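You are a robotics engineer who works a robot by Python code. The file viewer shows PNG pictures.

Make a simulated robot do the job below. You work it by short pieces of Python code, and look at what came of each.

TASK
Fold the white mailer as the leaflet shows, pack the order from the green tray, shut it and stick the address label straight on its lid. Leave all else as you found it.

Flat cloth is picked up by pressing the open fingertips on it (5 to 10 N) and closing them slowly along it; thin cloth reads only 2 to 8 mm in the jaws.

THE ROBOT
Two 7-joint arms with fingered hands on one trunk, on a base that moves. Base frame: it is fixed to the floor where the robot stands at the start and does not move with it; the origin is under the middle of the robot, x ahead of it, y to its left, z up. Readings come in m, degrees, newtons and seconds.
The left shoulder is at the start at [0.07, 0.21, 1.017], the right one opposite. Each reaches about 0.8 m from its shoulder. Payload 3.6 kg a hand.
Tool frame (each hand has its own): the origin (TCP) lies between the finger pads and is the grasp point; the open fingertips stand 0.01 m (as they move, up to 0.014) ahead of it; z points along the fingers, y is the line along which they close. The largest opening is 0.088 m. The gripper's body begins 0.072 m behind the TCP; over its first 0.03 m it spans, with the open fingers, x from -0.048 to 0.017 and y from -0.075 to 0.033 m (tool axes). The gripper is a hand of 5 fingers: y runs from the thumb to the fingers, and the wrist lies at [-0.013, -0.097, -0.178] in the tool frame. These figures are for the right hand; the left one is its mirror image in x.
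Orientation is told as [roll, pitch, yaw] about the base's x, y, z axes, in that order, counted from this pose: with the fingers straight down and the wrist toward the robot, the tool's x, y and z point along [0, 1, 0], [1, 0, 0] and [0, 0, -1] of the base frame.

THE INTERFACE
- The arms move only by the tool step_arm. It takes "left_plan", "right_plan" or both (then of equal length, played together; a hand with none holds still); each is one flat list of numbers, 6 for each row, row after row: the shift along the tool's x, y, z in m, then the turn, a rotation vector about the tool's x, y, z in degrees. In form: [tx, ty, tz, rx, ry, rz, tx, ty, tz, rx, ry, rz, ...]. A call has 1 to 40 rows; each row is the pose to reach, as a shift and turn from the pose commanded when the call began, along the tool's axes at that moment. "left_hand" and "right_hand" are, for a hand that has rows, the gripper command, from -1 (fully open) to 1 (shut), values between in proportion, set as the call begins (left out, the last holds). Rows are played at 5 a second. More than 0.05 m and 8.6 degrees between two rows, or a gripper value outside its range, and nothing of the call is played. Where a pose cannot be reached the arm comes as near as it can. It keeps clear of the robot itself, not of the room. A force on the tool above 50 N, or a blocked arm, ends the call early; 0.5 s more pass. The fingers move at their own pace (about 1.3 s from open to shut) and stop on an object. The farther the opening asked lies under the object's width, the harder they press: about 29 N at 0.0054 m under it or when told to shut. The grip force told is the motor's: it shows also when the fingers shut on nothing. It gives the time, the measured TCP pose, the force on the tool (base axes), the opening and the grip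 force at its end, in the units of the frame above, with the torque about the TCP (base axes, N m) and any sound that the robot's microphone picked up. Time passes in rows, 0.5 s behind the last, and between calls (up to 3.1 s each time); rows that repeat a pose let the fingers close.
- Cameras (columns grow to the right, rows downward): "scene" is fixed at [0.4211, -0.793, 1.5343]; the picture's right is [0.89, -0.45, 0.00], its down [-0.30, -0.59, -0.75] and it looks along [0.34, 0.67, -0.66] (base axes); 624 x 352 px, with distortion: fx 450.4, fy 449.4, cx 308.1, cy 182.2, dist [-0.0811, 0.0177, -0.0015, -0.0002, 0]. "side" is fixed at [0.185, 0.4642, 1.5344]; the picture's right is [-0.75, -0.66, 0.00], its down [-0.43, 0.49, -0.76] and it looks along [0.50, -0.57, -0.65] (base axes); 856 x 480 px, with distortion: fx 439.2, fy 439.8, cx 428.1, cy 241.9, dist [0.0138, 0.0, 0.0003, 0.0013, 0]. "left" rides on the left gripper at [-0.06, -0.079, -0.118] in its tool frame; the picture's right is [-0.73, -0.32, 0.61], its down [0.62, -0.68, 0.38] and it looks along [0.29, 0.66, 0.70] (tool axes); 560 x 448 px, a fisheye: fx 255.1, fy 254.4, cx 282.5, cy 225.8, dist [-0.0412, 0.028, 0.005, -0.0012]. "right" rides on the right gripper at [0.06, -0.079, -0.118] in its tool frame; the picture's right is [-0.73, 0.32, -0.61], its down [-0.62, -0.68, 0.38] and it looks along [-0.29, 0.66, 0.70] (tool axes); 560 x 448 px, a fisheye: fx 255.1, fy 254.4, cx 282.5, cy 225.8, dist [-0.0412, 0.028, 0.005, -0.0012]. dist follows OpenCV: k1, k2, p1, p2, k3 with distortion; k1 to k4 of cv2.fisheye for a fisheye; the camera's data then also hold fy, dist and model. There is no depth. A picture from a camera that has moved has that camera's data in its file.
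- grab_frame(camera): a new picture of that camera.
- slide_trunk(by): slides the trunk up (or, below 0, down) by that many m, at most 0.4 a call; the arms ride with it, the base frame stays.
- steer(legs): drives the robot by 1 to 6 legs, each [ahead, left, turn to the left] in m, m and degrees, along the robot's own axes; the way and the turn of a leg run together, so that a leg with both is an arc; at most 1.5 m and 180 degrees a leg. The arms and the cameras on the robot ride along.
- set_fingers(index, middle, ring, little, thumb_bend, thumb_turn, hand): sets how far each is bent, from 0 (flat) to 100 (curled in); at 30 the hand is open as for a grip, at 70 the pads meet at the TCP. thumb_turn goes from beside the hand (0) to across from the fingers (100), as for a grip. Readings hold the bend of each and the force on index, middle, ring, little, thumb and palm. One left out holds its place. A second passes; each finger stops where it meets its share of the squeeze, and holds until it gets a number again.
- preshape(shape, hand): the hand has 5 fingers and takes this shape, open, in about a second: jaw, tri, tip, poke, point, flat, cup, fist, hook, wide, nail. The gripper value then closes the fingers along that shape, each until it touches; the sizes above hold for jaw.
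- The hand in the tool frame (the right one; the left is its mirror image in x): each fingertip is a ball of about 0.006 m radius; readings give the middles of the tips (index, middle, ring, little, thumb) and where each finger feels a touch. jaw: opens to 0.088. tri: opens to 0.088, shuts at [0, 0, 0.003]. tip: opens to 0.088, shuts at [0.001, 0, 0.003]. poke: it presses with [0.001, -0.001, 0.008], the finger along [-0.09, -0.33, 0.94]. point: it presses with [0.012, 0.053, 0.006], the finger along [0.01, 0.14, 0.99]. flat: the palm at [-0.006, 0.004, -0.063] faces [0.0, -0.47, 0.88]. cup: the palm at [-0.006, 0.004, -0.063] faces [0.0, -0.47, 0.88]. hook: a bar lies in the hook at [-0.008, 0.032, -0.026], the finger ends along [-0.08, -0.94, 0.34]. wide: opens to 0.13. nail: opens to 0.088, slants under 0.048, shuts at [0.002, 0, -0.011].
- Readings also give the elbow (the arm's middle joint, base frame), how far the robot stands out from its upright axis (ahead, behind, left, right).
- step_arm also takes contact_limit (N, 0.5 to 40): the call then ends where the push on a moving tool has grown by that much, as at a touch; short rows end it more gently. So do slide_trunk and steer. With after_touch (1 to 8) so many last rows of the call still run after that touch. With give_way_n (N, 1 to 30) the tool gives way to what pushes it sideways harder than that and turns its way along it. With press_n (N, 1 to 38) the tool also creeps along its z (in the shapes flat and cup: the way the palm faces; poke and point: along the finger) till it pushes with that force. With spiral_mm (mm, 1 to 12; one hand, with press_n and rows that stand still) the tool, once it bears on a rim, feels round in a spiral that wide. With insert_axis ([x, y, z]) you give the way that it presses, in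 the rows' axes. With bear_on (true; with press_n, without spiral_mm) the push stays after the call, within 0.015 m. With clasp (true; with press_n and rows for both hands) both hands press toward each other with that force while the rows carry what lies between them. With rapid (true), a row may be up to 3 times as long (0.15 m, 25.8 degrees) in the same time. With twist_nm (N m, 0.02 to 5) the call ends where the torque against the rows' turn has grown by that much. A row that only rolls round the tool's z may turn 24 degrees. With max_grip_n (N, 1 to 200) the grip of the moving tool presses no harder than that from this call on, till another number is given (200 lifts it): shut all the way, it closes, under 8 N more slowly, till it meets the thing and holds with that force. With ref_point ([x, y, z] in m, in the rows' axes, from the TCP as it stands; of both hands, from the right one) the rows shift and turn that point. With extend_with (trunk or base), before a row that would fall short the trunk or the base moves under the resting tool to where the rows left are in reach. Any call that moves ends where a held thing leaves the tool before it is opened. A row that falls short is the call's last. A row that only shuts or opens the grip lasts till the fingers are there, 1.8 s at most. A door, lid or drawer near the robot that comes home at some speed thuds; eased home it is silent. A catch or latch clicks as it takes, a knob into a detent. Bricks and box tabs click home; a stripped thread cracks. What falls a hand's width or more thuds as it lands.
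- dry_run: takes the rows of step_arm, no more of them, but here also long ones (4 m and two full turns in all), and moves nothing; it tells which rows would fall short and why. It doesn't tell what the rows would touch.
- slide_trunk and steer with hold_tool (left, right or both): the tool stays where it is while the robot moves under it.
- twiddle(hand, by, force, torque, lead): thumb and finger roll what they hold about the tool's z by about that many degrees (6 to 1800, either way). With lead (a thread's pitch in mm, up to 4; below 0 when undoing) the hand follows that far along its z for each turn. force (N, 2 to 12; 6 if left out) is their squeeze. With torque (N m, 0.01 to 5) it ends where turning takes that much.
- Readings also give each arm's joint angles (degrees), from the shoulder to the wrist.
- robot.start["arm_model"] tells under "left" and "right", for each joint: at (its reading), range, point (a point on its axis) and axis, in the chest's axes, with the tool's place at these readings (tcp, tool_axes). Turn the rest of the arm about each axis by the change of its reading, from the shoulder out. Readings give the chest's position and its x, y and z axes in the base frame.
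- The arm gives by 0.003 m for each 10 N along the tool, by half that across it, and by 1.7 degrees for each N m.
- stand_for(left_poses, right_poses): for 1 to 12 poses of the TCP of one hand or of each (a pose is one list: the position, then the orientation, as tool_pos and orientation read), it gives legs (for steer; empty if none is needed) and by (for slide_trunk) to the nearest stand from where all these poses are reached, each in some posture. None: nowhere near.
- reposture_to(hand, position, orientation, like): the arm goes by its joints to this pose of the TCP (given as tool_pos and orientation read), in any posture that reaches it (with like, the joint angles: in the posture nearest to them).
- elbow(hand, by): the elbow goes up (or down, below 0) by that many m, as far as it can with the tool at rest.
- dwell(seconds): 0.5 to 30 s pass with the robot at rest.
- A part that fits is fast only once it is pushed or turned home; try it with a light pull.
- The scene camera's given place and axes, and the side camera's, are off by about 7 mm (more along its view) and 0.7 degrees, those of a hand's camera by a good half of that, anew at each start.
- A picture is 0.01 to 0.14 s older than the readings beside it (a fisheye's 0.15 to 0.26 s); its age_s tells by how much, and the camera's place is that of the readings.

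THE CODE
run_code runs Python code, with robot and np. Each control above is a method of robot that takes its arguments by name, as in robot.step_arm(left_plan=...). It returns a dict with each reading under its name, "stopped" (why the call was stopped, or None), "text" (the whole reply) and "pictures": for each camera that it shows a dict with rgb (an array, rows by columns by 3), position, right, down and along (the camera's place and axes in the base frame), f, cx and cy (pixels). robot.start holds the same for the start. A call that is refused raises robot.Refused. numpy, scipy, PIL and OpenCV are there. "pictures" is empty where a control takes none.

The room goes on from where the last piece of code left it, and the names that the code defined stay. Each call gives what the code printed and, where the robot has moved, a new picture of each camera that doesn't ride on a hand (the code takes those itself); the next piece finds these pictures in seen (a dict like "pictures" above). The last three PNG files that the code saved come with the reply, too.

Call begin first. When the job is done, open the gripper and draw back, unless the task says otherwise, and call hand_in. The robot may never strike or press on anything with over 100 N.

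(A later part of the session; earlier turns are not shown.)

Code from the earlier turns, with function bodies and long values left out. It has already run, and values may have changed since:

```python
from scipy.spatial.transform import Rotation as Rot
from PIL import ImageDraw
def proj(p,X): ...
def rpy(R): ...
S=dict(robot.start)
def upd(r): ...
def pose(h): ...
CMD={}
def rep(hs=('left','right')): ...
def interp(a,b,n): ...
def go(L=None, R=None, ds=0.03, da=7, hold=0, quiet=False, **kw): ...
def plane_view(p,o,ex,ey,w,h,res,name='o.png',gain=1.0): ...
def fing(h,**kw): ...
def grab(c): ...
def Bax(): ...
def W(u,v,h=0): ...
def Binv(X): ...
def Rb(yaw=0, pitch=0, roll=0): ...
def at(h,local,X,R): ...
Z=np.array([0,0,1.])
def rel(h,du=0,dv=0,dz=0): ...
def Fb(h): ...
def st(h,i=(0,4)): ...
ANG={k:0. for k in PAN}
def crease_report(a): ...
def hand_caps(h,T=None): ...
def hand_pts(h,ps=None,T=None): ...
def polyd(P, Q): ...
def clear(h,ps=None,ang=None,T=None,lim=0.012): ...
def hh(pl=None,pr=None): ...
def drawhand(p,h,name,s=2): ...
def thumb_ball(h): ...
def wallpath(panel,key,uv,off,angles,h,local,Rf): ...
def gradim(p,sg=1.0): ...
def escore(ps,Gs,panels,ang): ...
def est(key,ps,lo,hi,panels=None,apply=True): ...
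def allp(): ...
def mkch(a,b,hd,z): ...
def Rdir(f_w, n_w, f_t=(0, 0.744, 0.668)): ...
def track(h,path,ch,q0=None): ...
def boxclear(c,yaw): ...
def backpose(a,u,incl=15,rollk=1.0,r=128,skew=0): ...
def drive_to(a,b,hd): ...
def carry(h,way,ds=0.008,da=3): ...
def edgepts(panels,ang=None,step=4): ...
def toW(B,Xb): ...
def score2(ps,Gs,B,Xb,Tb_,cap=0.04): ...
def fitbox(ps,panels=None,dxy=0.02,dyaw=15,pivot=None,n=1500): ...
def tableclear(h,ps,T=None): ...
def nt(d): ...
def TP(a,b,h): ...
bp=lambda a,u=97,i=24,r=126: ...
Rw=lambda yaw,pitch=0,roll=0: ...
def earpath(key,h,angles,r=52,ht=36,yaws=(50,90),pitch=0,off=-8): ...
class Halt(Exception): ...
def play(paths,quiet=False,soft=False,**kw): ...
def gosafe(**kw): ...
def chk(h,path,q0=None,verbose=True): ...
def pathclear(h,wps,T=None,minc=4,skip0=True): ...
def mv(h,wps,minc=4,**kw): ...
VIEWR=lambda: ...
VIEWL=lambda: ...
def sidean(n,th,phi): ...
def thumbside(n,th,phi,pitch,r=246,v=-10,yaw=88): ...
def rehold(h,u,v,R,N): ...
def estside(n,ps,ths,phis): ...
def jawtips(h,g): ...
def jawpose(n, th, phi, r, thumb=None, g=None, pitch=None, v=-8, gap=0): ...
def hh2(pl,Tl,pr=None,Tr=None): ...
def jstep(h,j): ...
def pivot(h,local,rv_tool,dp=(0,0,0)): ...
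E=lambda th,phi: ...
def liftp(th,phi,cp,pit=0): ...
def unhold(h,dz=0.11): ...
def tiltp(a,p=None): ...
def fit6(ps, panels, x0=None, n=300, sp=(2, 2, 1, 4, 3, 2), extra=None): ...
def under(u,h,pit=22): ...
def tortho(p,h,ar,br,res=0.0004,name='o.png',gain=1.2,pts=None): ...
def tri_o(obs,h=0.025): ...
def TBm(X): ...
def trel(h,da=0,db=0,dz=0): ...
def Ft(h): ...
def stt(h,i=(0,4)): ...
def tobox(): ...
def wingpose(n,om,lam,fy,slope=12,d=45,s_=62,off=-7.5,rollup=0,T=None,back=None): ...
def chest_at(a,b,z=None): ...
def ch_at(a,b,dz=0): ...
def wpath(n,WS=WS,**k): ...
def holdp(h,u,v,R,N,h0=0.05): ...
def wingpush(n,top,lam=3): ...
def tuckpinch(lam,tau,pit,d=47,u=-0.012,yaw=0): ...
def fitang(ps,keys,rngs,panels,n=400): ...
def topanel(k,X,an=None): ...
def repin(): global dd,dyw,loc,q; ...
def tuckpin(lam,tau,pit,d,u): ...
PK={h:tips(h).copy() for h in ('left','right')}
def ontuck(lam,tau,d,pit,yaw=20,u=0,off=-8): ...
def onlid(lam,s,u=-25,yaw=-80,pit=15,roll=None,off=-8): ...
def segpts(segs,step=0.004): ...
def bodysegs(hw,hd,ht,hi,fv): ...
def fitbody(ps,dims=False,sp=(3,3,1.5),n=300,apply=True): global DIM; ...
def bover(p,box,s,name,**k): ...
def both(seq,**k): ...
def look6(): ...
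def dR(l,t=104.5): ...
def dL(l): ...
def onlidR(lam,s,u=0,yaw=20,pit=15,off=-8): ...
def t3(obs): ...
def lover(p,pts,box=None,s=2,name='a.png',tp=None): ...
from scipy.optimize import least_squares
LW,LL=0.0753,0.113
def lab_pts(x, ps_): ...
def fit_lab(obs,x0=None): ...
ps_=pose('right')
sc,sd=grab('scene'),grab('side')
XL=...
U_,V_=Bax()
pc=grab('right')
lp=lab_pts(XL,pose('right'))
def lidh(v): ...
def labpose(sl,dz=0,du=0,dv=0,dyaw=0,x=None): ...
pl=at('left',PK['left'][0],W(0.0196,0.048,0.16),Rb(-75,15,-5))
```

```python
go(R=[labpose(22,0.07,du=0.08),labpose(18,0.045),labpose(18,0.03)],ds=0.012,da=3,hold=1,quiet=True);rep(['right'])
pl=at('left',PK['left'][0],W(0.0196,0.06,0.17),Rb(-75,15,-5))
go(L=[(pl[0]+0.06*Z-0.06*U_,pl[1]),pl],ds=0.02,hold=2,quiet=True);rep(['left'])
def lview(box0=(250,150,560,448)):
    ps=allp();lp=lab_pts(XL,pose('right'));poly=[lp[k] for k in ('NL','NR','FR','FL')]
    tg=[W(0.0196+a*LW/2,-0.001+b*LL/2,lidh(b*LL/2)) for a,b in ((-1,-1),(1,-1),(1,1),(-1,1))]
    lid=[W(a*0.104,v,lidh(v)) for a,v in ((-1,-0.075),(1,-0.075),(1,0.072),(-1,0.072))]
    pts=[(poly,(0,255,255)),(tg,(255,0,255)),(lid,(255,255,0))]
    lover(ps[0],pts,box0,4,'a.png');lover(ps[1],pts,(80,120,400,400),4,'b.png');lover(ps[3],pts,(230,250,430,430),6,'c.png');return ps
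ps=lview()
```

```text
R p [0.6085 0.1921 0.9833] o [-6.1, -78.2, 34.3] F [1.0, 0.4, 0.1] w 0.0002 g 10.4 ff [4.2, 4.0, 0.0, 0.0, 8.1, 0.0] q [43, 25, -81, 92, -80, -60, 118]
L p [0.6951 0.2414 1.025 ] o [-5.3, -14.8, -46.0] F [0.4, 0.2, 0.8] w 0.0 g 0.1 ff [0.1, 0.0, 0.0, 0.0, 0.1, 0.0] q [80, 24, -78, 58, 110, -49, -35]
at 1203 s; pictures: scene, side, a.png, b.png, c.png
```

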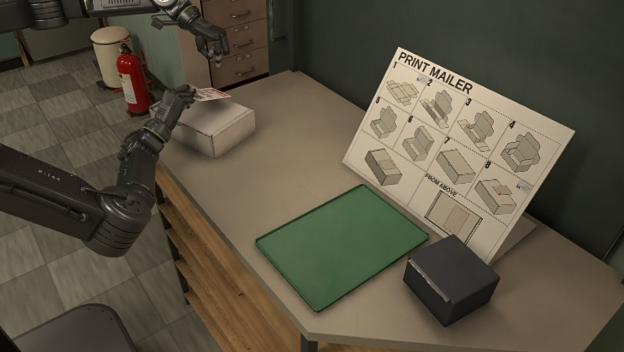

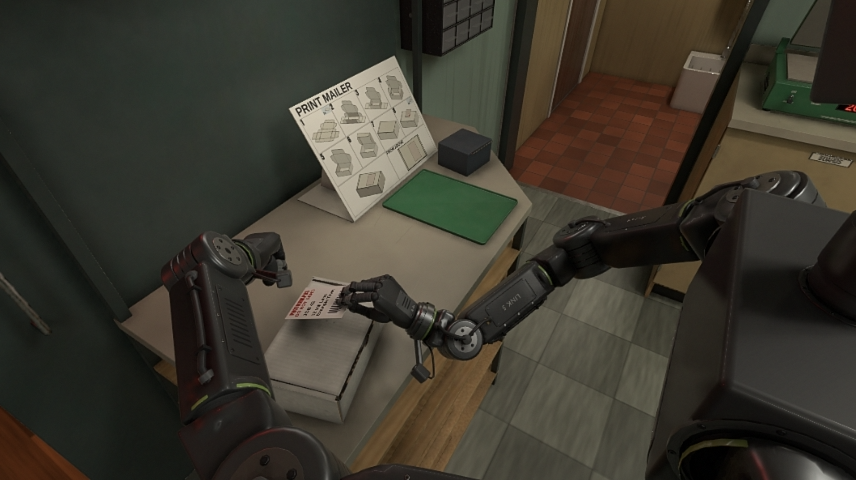

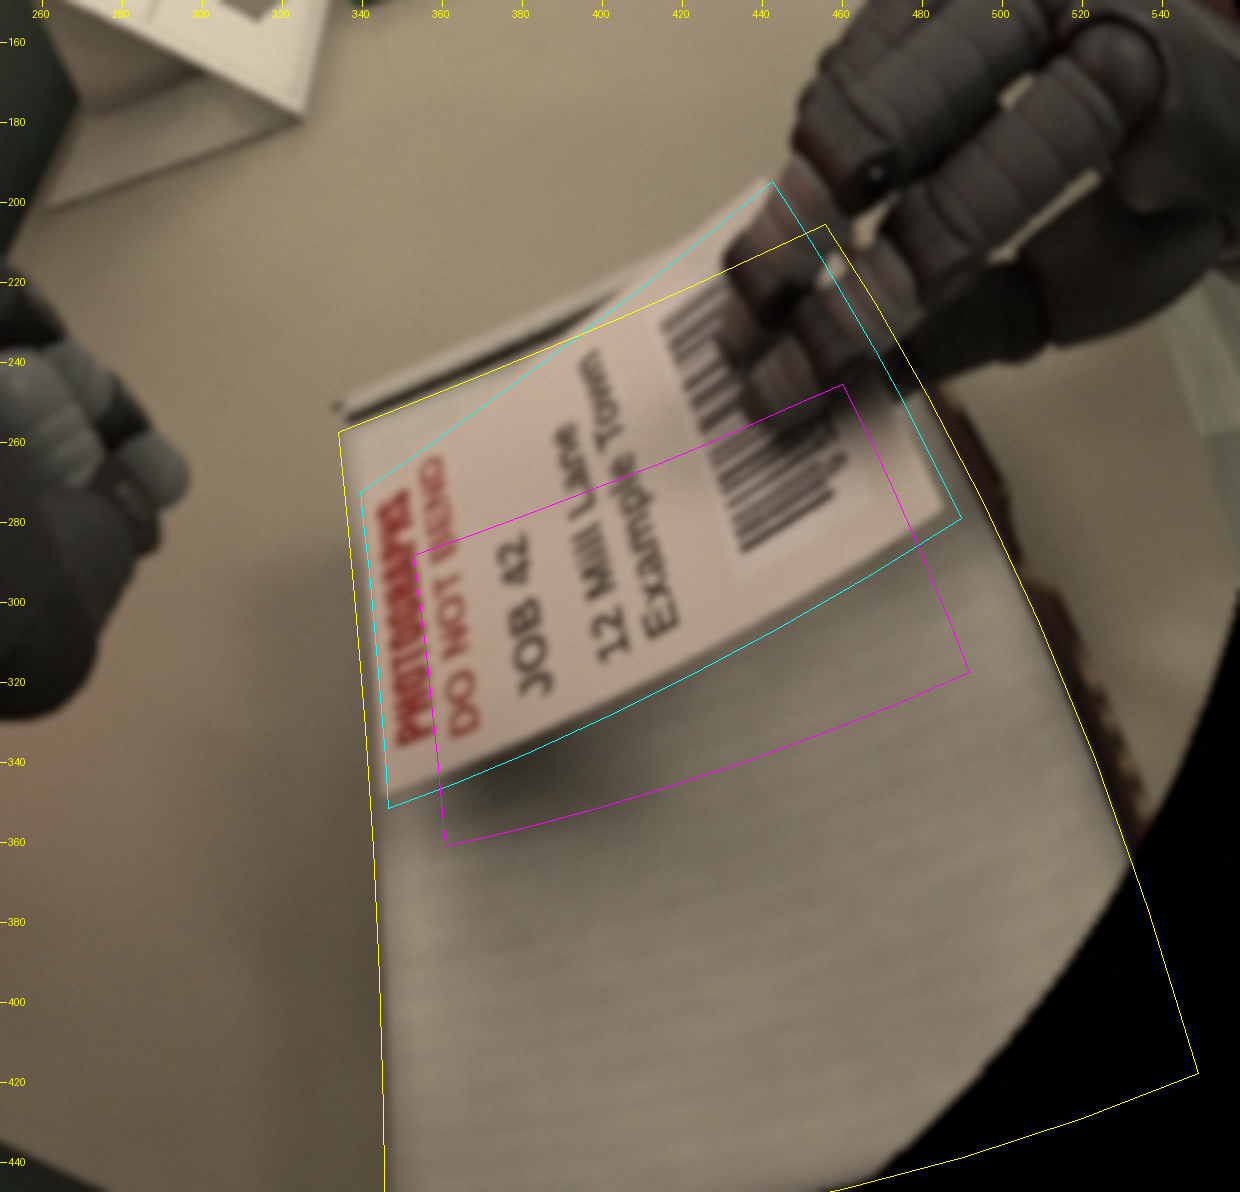

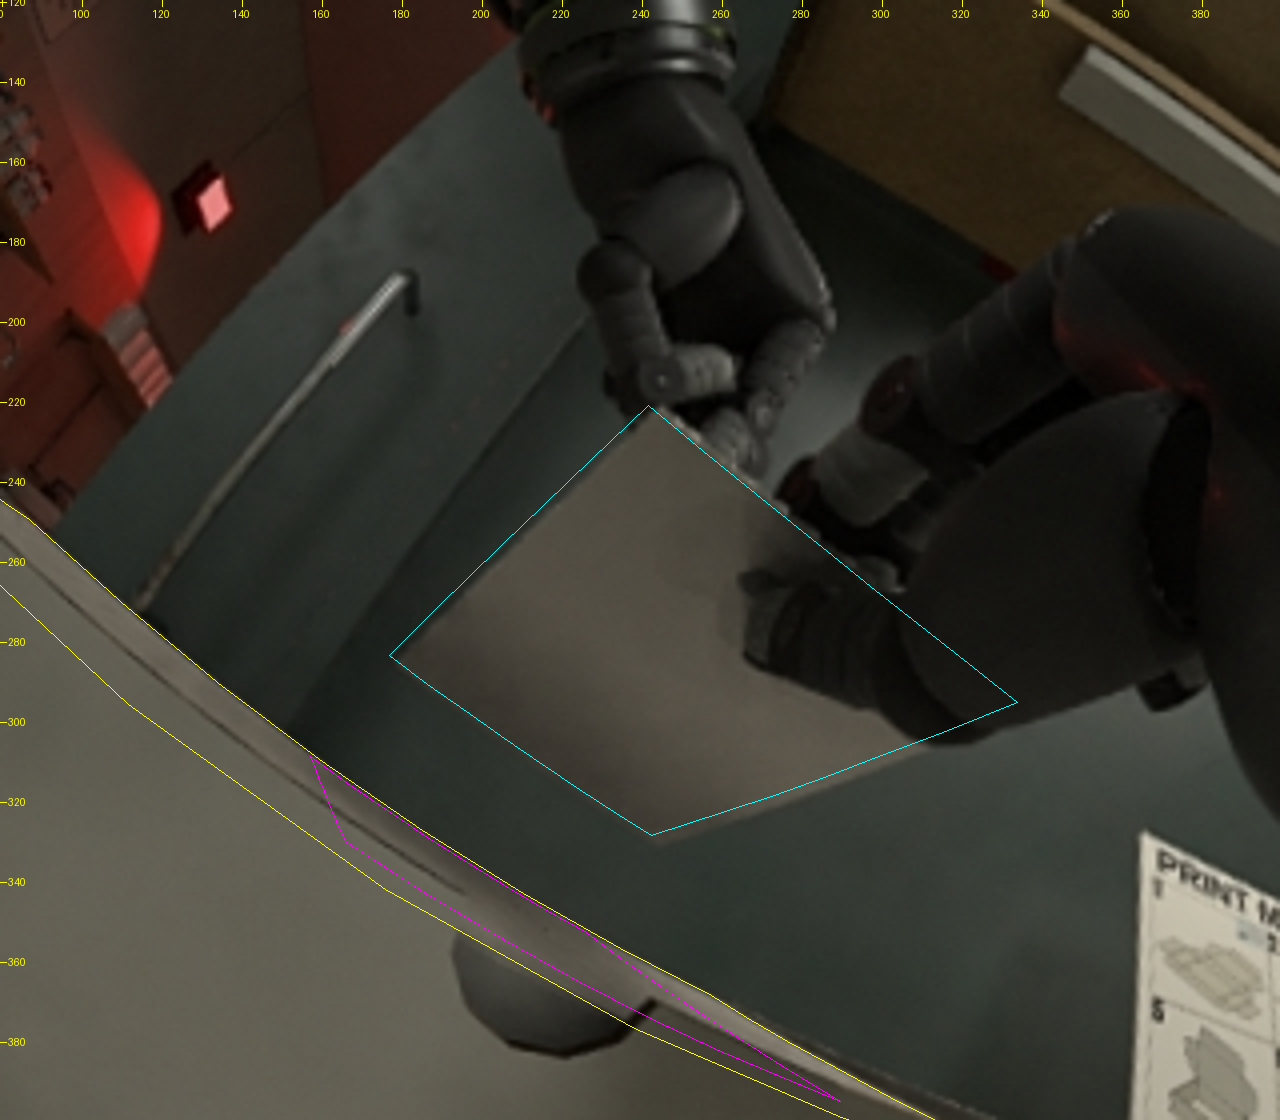

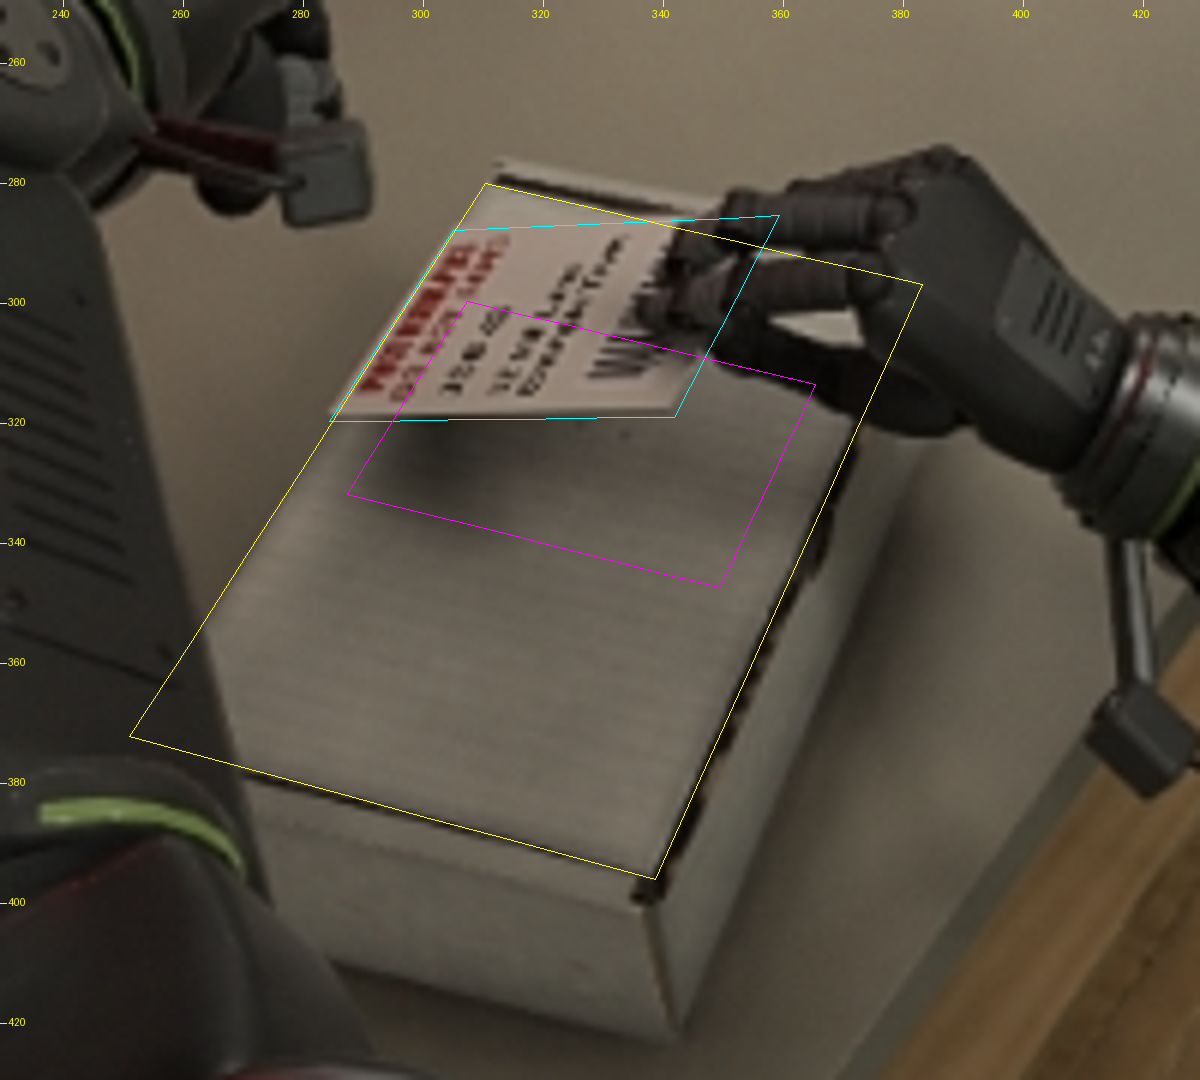

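```python
go(R=labpose(18,0.011),ds=0.004,hold=3,quiet=True);rep(['right'])
ps=allp();lp=lab_pts(XL,pose('right'))
for k,v in lp.items(): print(k,np.round(Binv(v)*1000,1))
def sl_view(p,o,ex,ey,ur,vr,res,name,gain=1.3,grid=0.01):
    # plane through o with axes ex (u) and ey (v); coordinates relative to o
    I=plane_view(p,o+ur[0]*ex+vr[1]*ey,ex,-ey,ur[1]-ur[0],vr[1]-vr[0],res,None,gain);d=ImageDraw.Draw(I)
    for u in np.arange(np.ceil(ur[0]/grid)*grid,ur[1],grid):
        c=(u-ur[0])/res;d.line([c,0,c,8],fill=(255,255,0));d.text((c-8,10),'%d'%round(u*1000),fill=(255,255,0))
        for v in np.arange(np.ceil(vr[0]/grid)*grid,vr[1],grid):
            r=(vr[1]-v)/res;d.ellipse([c-.7,r-.7,c+.7,r+.7],fill=(0,0,255))
    for v in np.arange(np.ceil(vr[0]/grid)*grid,vr[1],grid):
        r=(vr[1]-v)/res;d.line([0,r,8,r],fill=(255,255,0));d.text((10,r-5),'%d'%round(v*1000),fill=(255,255,0))
    if name: I.save(name)
    return I
U_,V_=Bax();VL=V_*np.cos(np.radians(2.3))+Z*np.sin(np.radians(2.3))
def lidview(p,name,ur=(-0.13,0.13),vr=(-0.09,0.09),res=0.0002,gain=1.3): return sl_view(p,W(0,0,lidh(0)),U_,VL,ur,vr,res,name,gain)
lidview(ps[0],'a.png')
far=(lp['FL']+lp['FR'])/2;ey=far-(lp['NL']+lp['NR'])/2;ey=ey-U_*(ey@U_);ey/=np.linalg.norm(ey);fb=Binv(far)
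sl_view(ps[0],far-fb[0]*U_-fb[1]*ey,U_,ey,(-0.05,0.09),(-0.075,0.075),0.00015,'b.png')
sl_view(ps[3],far-fb[0]*U_-fb[1]*ey,U_,ey,(-0.05,0.09),(-0.075,0.075),0.0002,'c.png',1.6)
```

```text
R p [0.6082 0.1921 0.9645] o [-4.9, -78.4, 33.0] F [-0.4, 0.0, -0.3] w 0.0002 g 10.7 ff [3.9, 3.8, 0.0, 0.0, 7.7, 0.1] q [42, 23, -83, 88, -83, -62, 122]
NL [-16.5 -52.3 116.5]
NR [ 58.8 -52.4 116.1]
FL [-16.5  55.   81.1]
FR [58.8 54.9 80.8]
at 1205 s; pictures: scene, side, a.png, b.png, c.png
```

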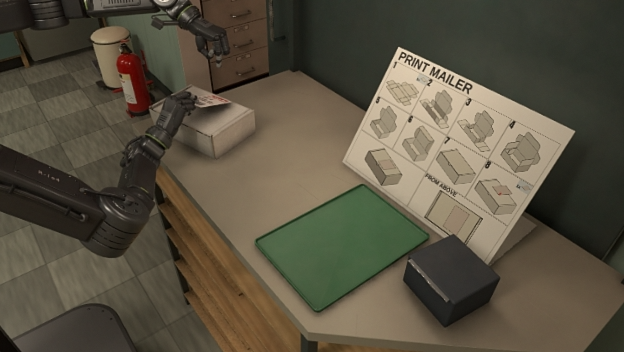

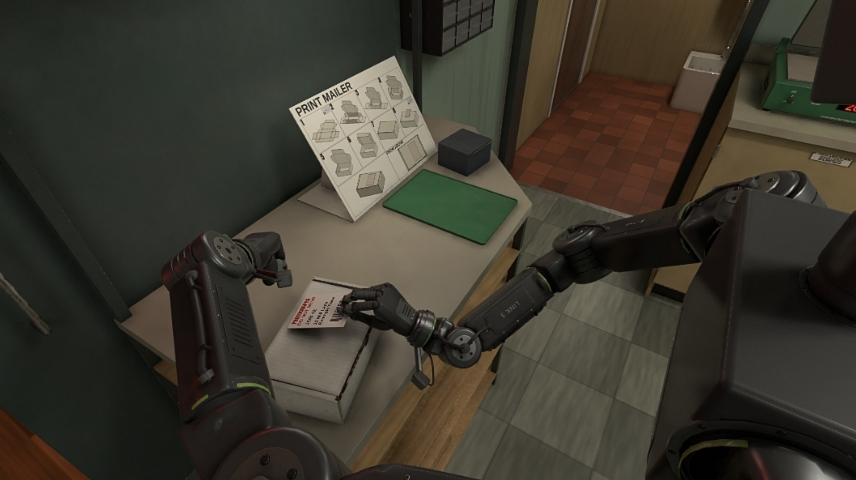

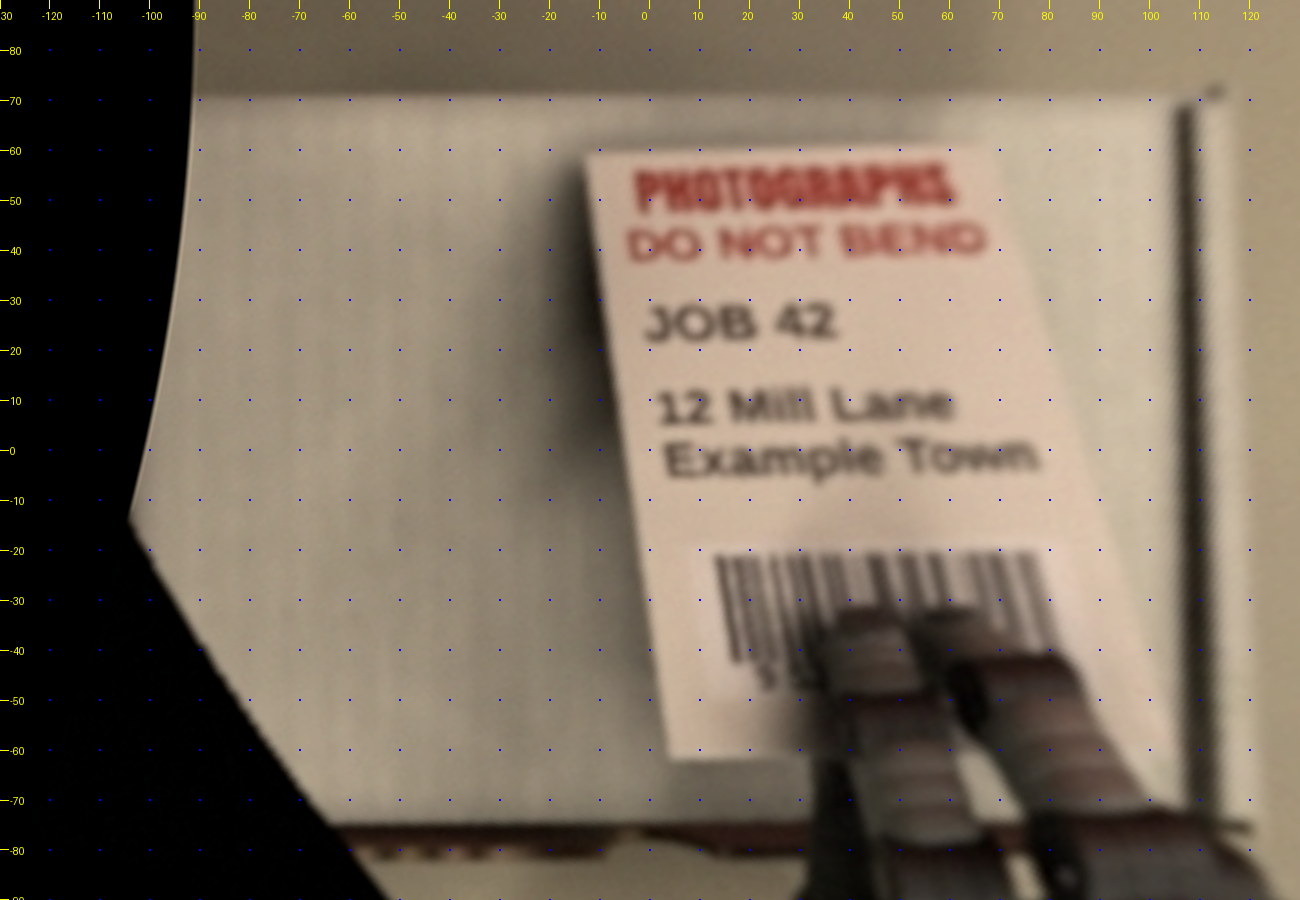

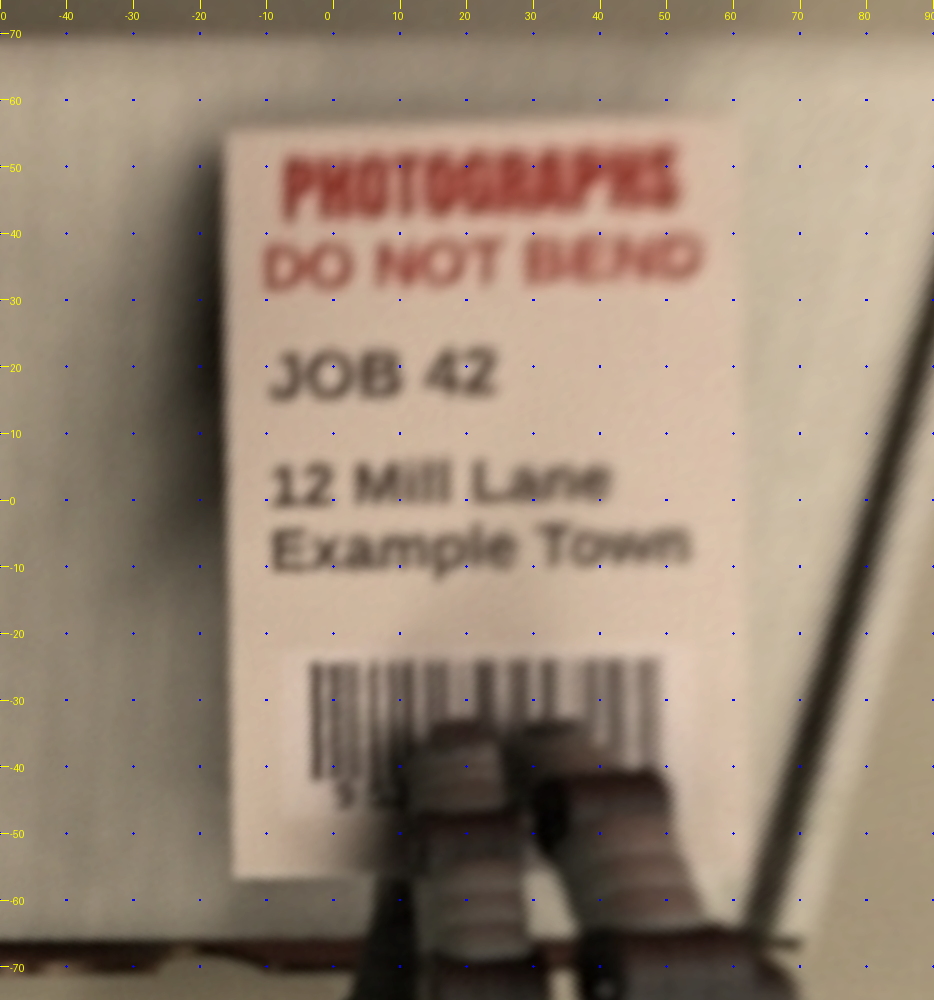

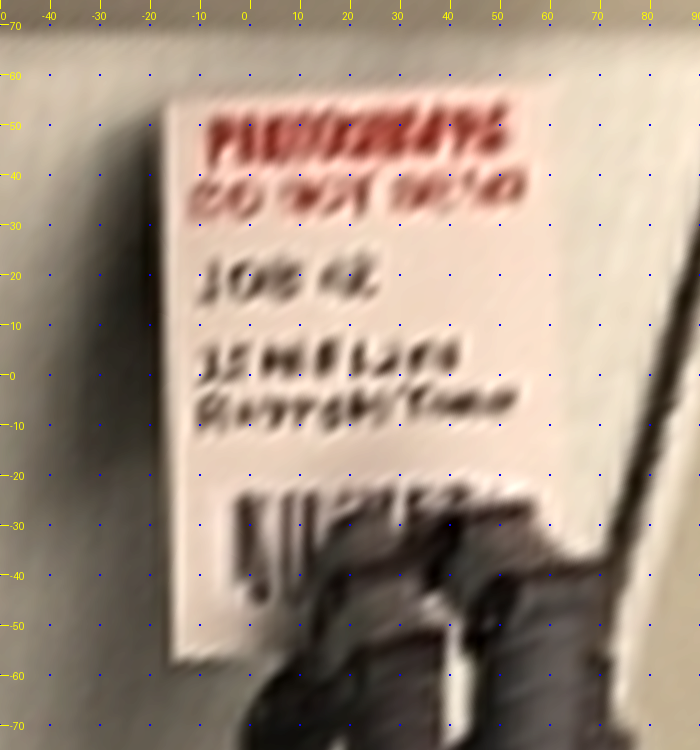

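```python
COR=dict(du=-0.0015,dv=-0.0018,dyaw=-0.9)
go(R=labpose(18,0.008,**COR),ds=0.002,hold=3,quiet=True)
go(R=labpose(18,0.0,**COR),ds=0.002,hold=3,quiet=True);rep(['right'])
ps=allp();lidview(ps[0],'a.png',ur=(-0.06,0.13))
lp=lab_pts(XL,pose('right'))
for k,v in lp.items(): print(k,np.round(Binv(v)*1000,1))
far=(lp['FL']+lp['FR'])/2;ey=far-(lp['NL']+lp['NR'])/2;ey=ey-U_*(ey@U_);ey/=np.linalg.norm(ey);fb=Binv(far)
sl_view(ps[0],far-fb[0]*U_-fb[1]*ey,U_,ey,(-0.05,0.09),(-0.075,0.075),0.00015,'b.png')
lover(ps[1],[],(120,160,380,380),4,'c.png')
```

```text
R p [0.6049 0.1952 0.9556] o [-4.8, -78.3, 32.2] F [0.8, -0.1, 0.6] w 0.0002 g 10.3 ff [4.3, 4.0, 0.0, 0.0, 8.2, 0.0] q [41, 22, -83, 86, -84, -63, 122]
NL [-20.9 -53.3 107.6]
NR [ 54.4 -54.3 107.2]
FL [-19.6  54.   72.1]
FR [55.7 52.9 71.7]
at 1207 s; pictures: scene, side, a.png, b.png, c.png
```

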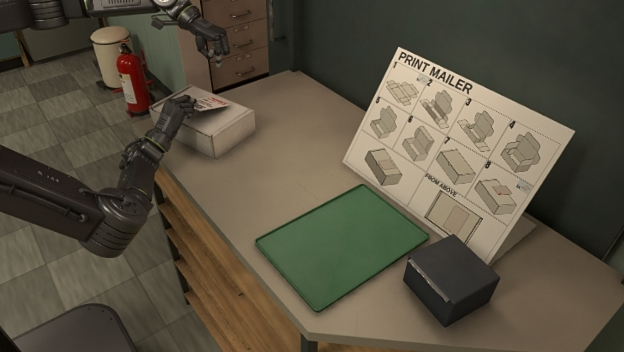

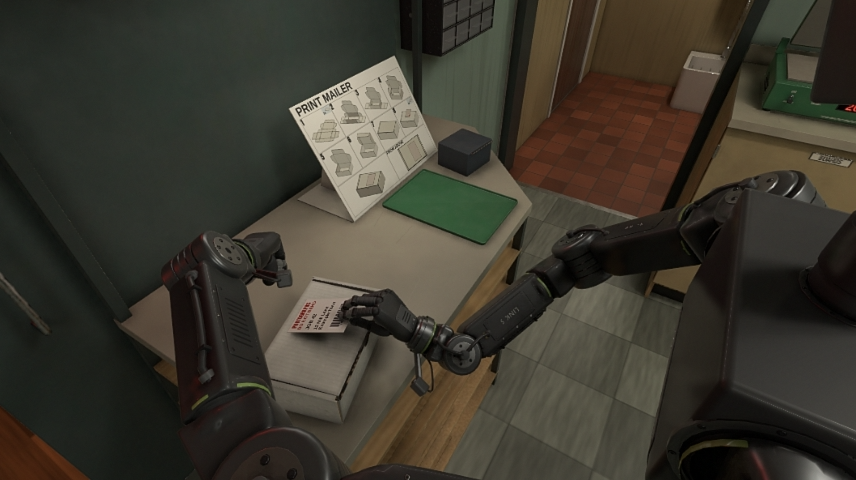

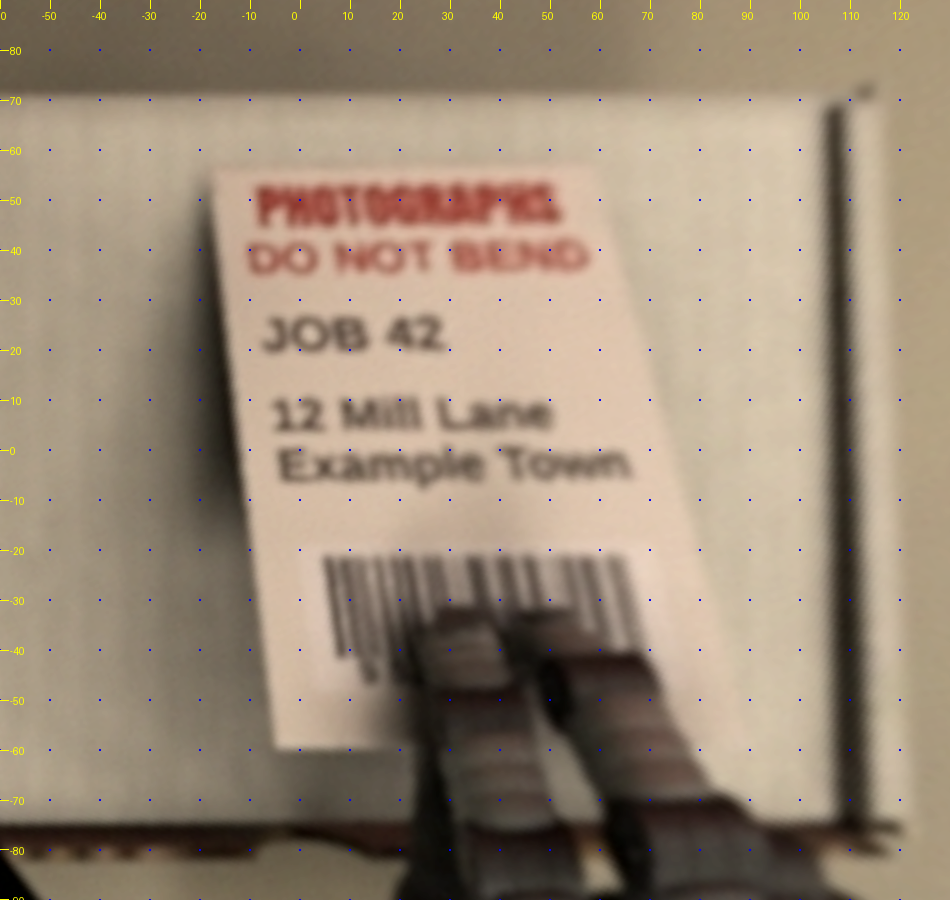

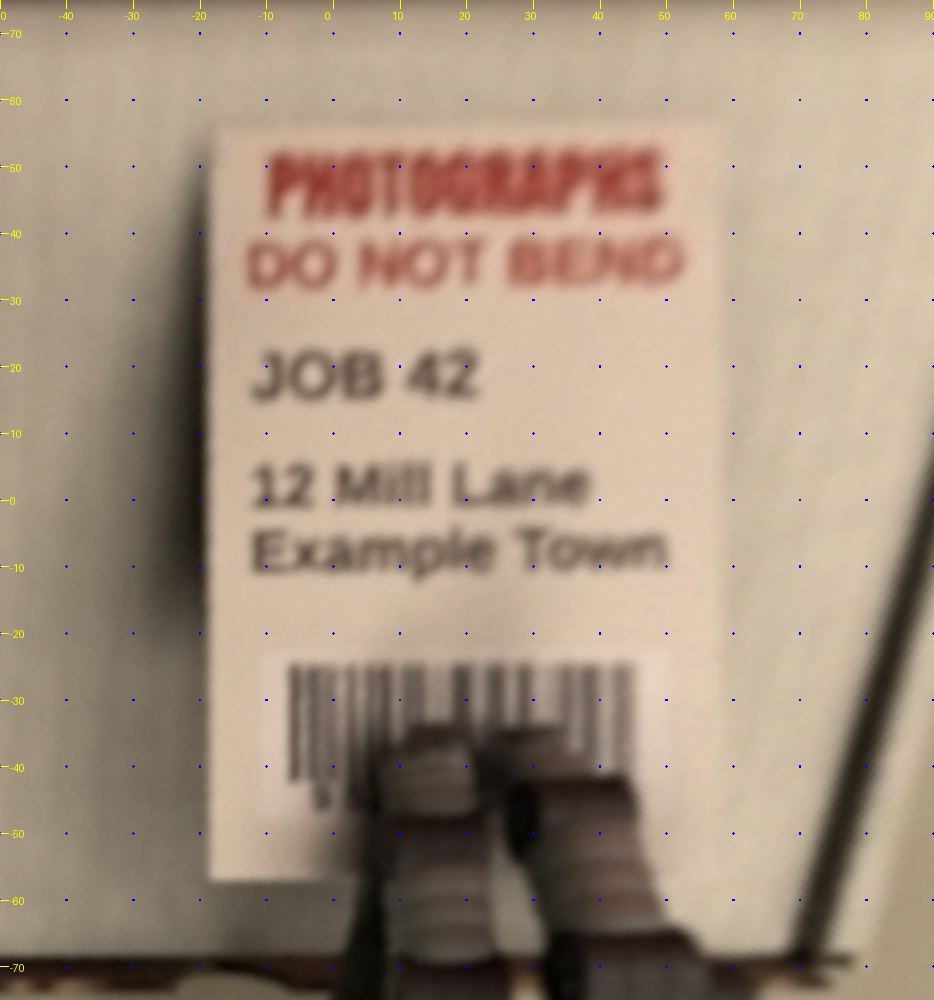

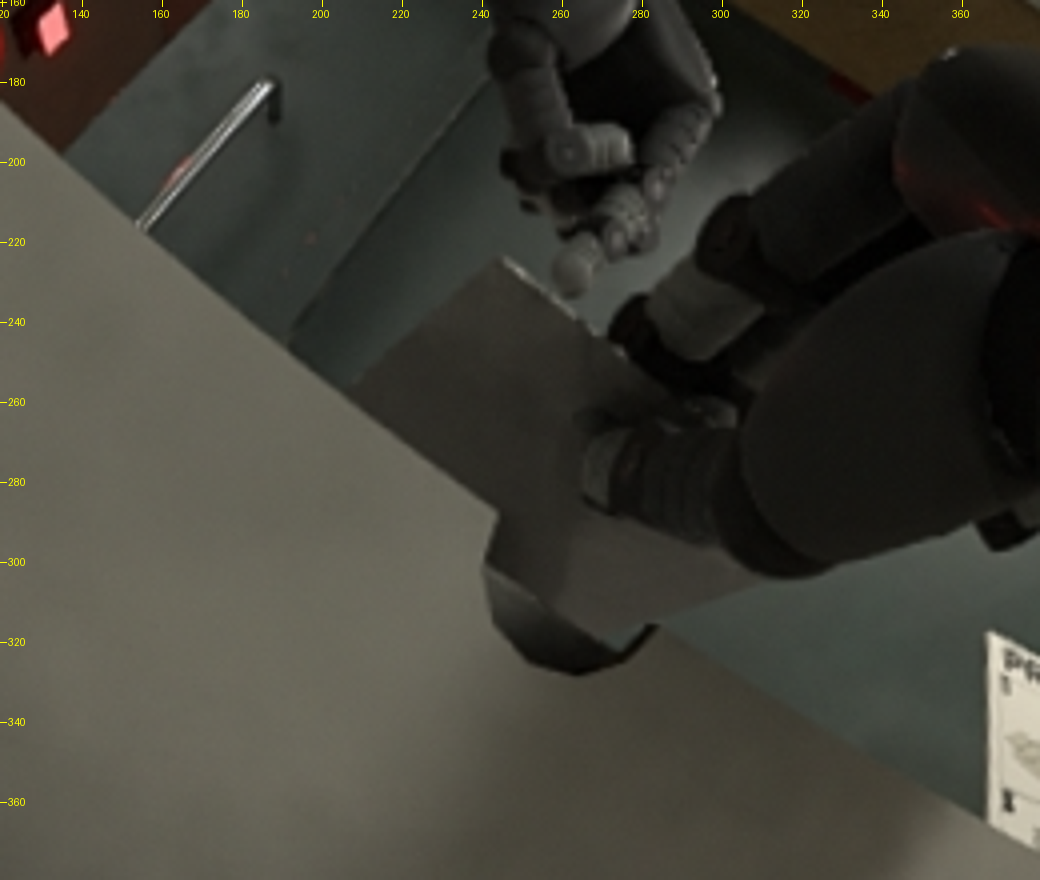

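```python
COR=dict(du=-0.001,dv=-0.0035,dyaw=-0.8)
go(R=labpose(18,-0.0045,**COR),ds=0.002,hold=3,quiet=True);rep(['right'])
ps=allp();lidview(ps[0],'c.png',ur=(-0.06,0.13))
RLp=Rb(-75,15,-5)
def lpoke(u,v,up,R=None): return at('left',PK['left'][0],W(u,v,lidh(v)+0.006+up),RLp if R is None else R)
go(L=lpoke(0.0196,0.045,0.015),ds=0.012,hold=2,quiet=True);st('left',[0])
go(L=lpoke(0.0196,0.045,-0.006),ds=0.002,contact_limit=3,quiet=True);st('left',[0]);st('right',[0,4])
ps=allp();lidview(ps[0],'a.png',ur=(-0.06,0.13));lover(ps[3],[],(260,250,430,400),7,'b.png')
```

```text
R p [0.6042 0.1923 0.9492] o [-5.0, -78.3, 32.2] F [-0.1, -0.5, 1.0] w 0.0002 g 10.7 ff [4.4, 3.9, 0.1, 0.0, 8.2, 0.1] q [41, 22, -84, 85, -85, -64, 123]
l tips [[21.4, 44.3, 91.7]] F [-0.7 -0.5 -0.6] ff [0.1, 0.0, 0.0, 0.0, 0.0, 0.0] bend [71.0, 93.0, 95.0, 96.0, 100.0, 100.0]
(touch stopped in row 10 )
l tips [[22.0, 43.4, 77.9]] F [-0.4  0.4  0.6] ff [0.9, 0.0, 0.0, 0.0, 0.0, 0.1] bend [71.0, 93.0, 95.0, 96.0, 100.0, 100.0]
r tips [[11.7, -38.6, 99.0], [18.7, -41.6, 92.6]] F [ 0.9 -0.8 -0.6] ff [4.3, 3.9, 0.0, 0.0, 8.3, 0.1] bend [70.0, 71.0, 100.0, 100.0, 70.0, 100.0]
at 1213 s; pictures: scene, side, c.png, a.png, b.png
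```

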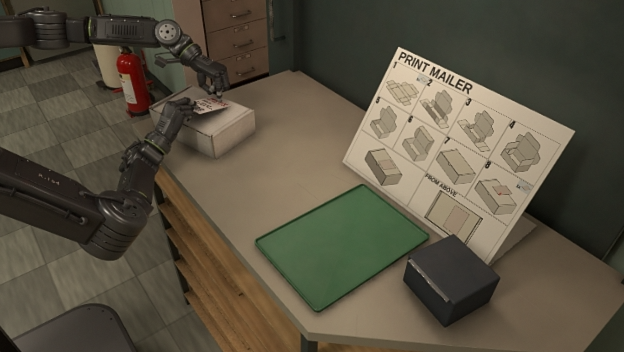

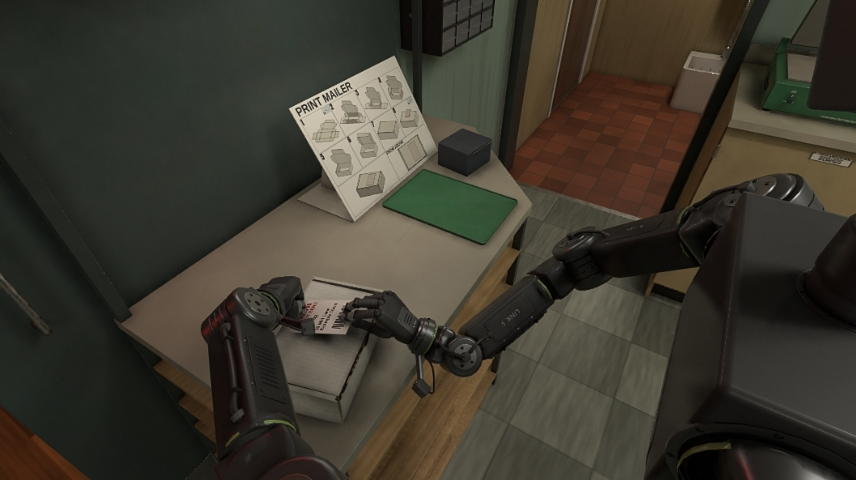

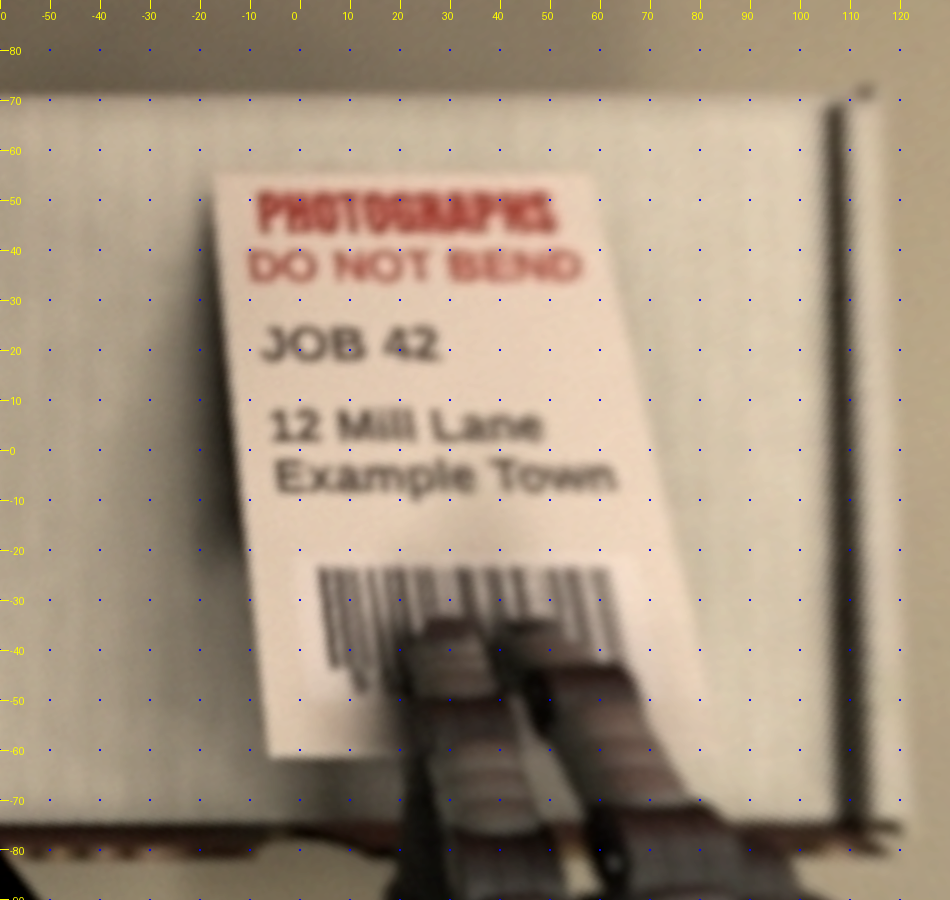

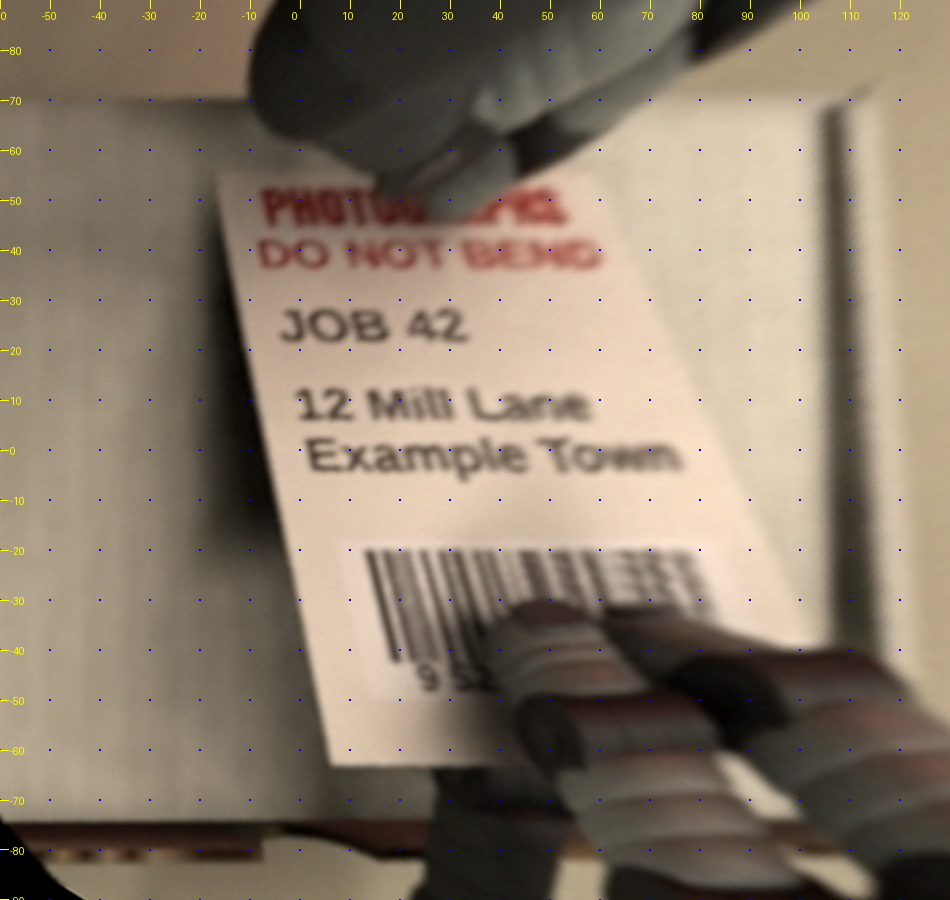

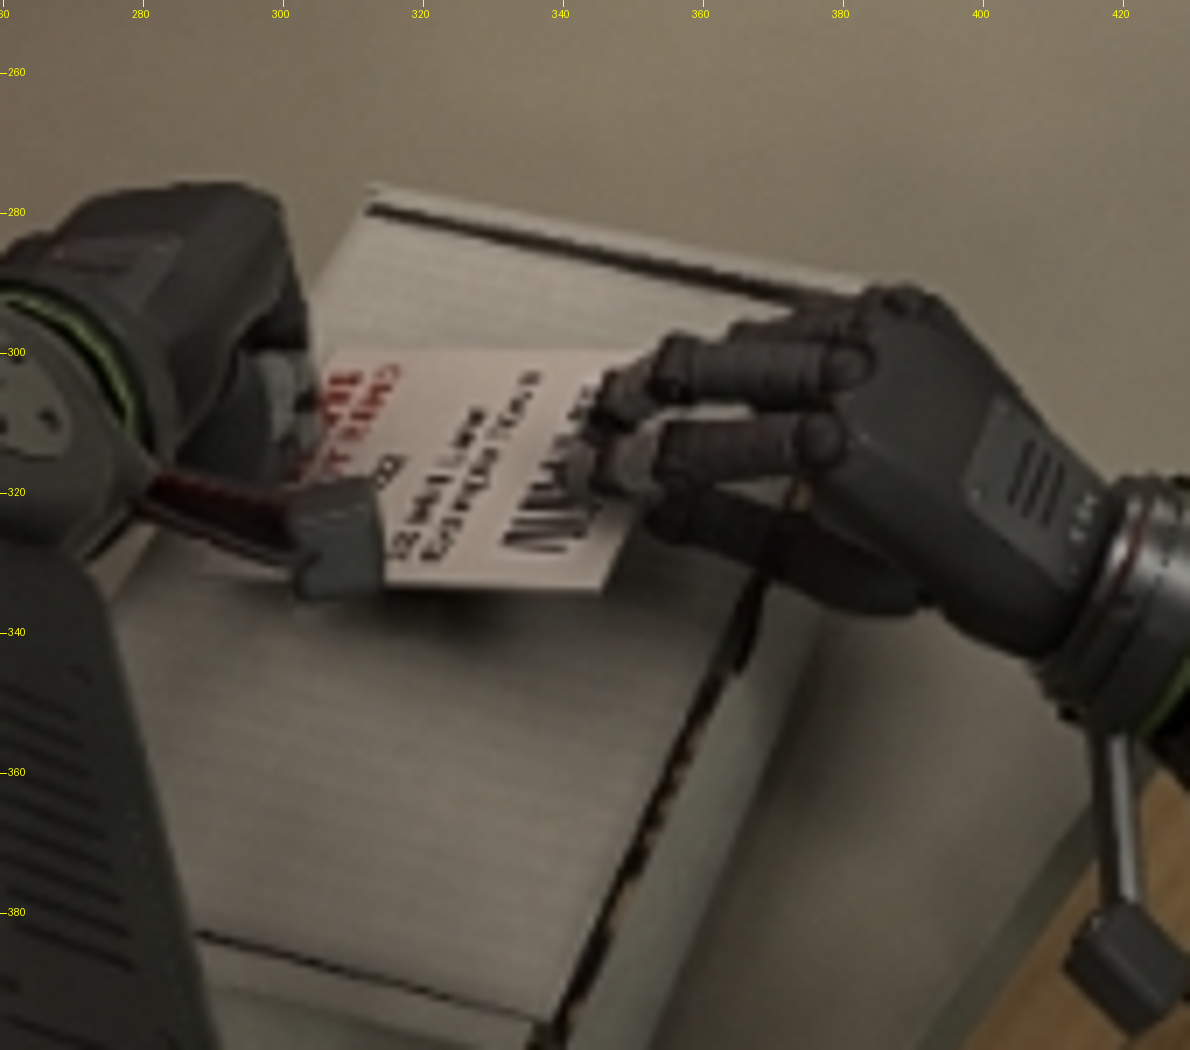

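```python
go(R=rel('right',0,0,-0.002),L=rel('left',0,0,-0.0015),ds=0.002,hold=3,quiet=True);st('left',[0]);st('right',[0,4])
for k in range(4):
    if S['left_finger forces'][0]>4.5: break
    go(L=rel('left',0,0,-0.001),hold=3,quiet=True);st('left',[0]);st('right',[0,4])
ps=allp();lidview(ps[0],'c.png',ur=(-0.06,0.13))
r=fing('right',index=55,middle=55);upd(robot.dwell(seconds=0.7));st('left',[0]);st('right',[0,4])
ps=allp();lidview(ps[0],'a.png',ur=(-0.06,0.13));lover(ps[3],[],(260,250,430,400),7,'b.png')
```

```text
l tips [[21.2, 44.0, 78.2]] F [-0.1  0.9  2.5] ff [1.7, 0.0, 0.0, 0.1, 0.1, 0.1] bend [71.0, 93.0, 95.0, 96.0, 100.0, 100.0]
r tips [[11.5, -38.9, 96.6], [18.5, -41.9, 90.2]] F [-0.7  0.5 -1.3] ff [4.2, 3.9, 0.0, 0.0, 8.2, 0.0] bend [70.0, 71.0, 100.0, 100.0, 70.0, 100.0]
l tips [[21.2, 44.0, 78.0]] F [-0.2  1.5  4.2] ff [4.6, 0.1, 0.0, 0.0, 0.0, 0.0] bend [71.0, 93.0, 95.0, 96.0, 100.0, 100.0]
r tips [[11.4, -38.9, 96.7], [19.3, -42.1, 88.8]] F [-0.9 -0.2 -0.2] ff [4.7, 3.4, 0.0, 0.1, 8.7, 0.0] bend [71.0, 71.0, 100.0, 100.0, 70.0, 100.0]
l tips [[21.2, 44.1, 78.1]] F [ 1.  -0.1  4.2] ff [4.5, 0.0, 0.0, 0.1, 0.0, 0.1] bend [71.0, 93.0, 95.0, 96.0, 100.0, 100.0]
r tips [[8.7, -32.7, 108.0], [18.4, -40.3, 88.6]] F [ 0.4  0.  -1.5] ff [0.0, 0.1, 0.1, 0.0, 0.6, 0.0] bend [57.0, 58.0, 100.0, 100.0, 72.0, 100.0]
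at 1217 s; pictures: scene, side, c.png, a.png, b.png
```

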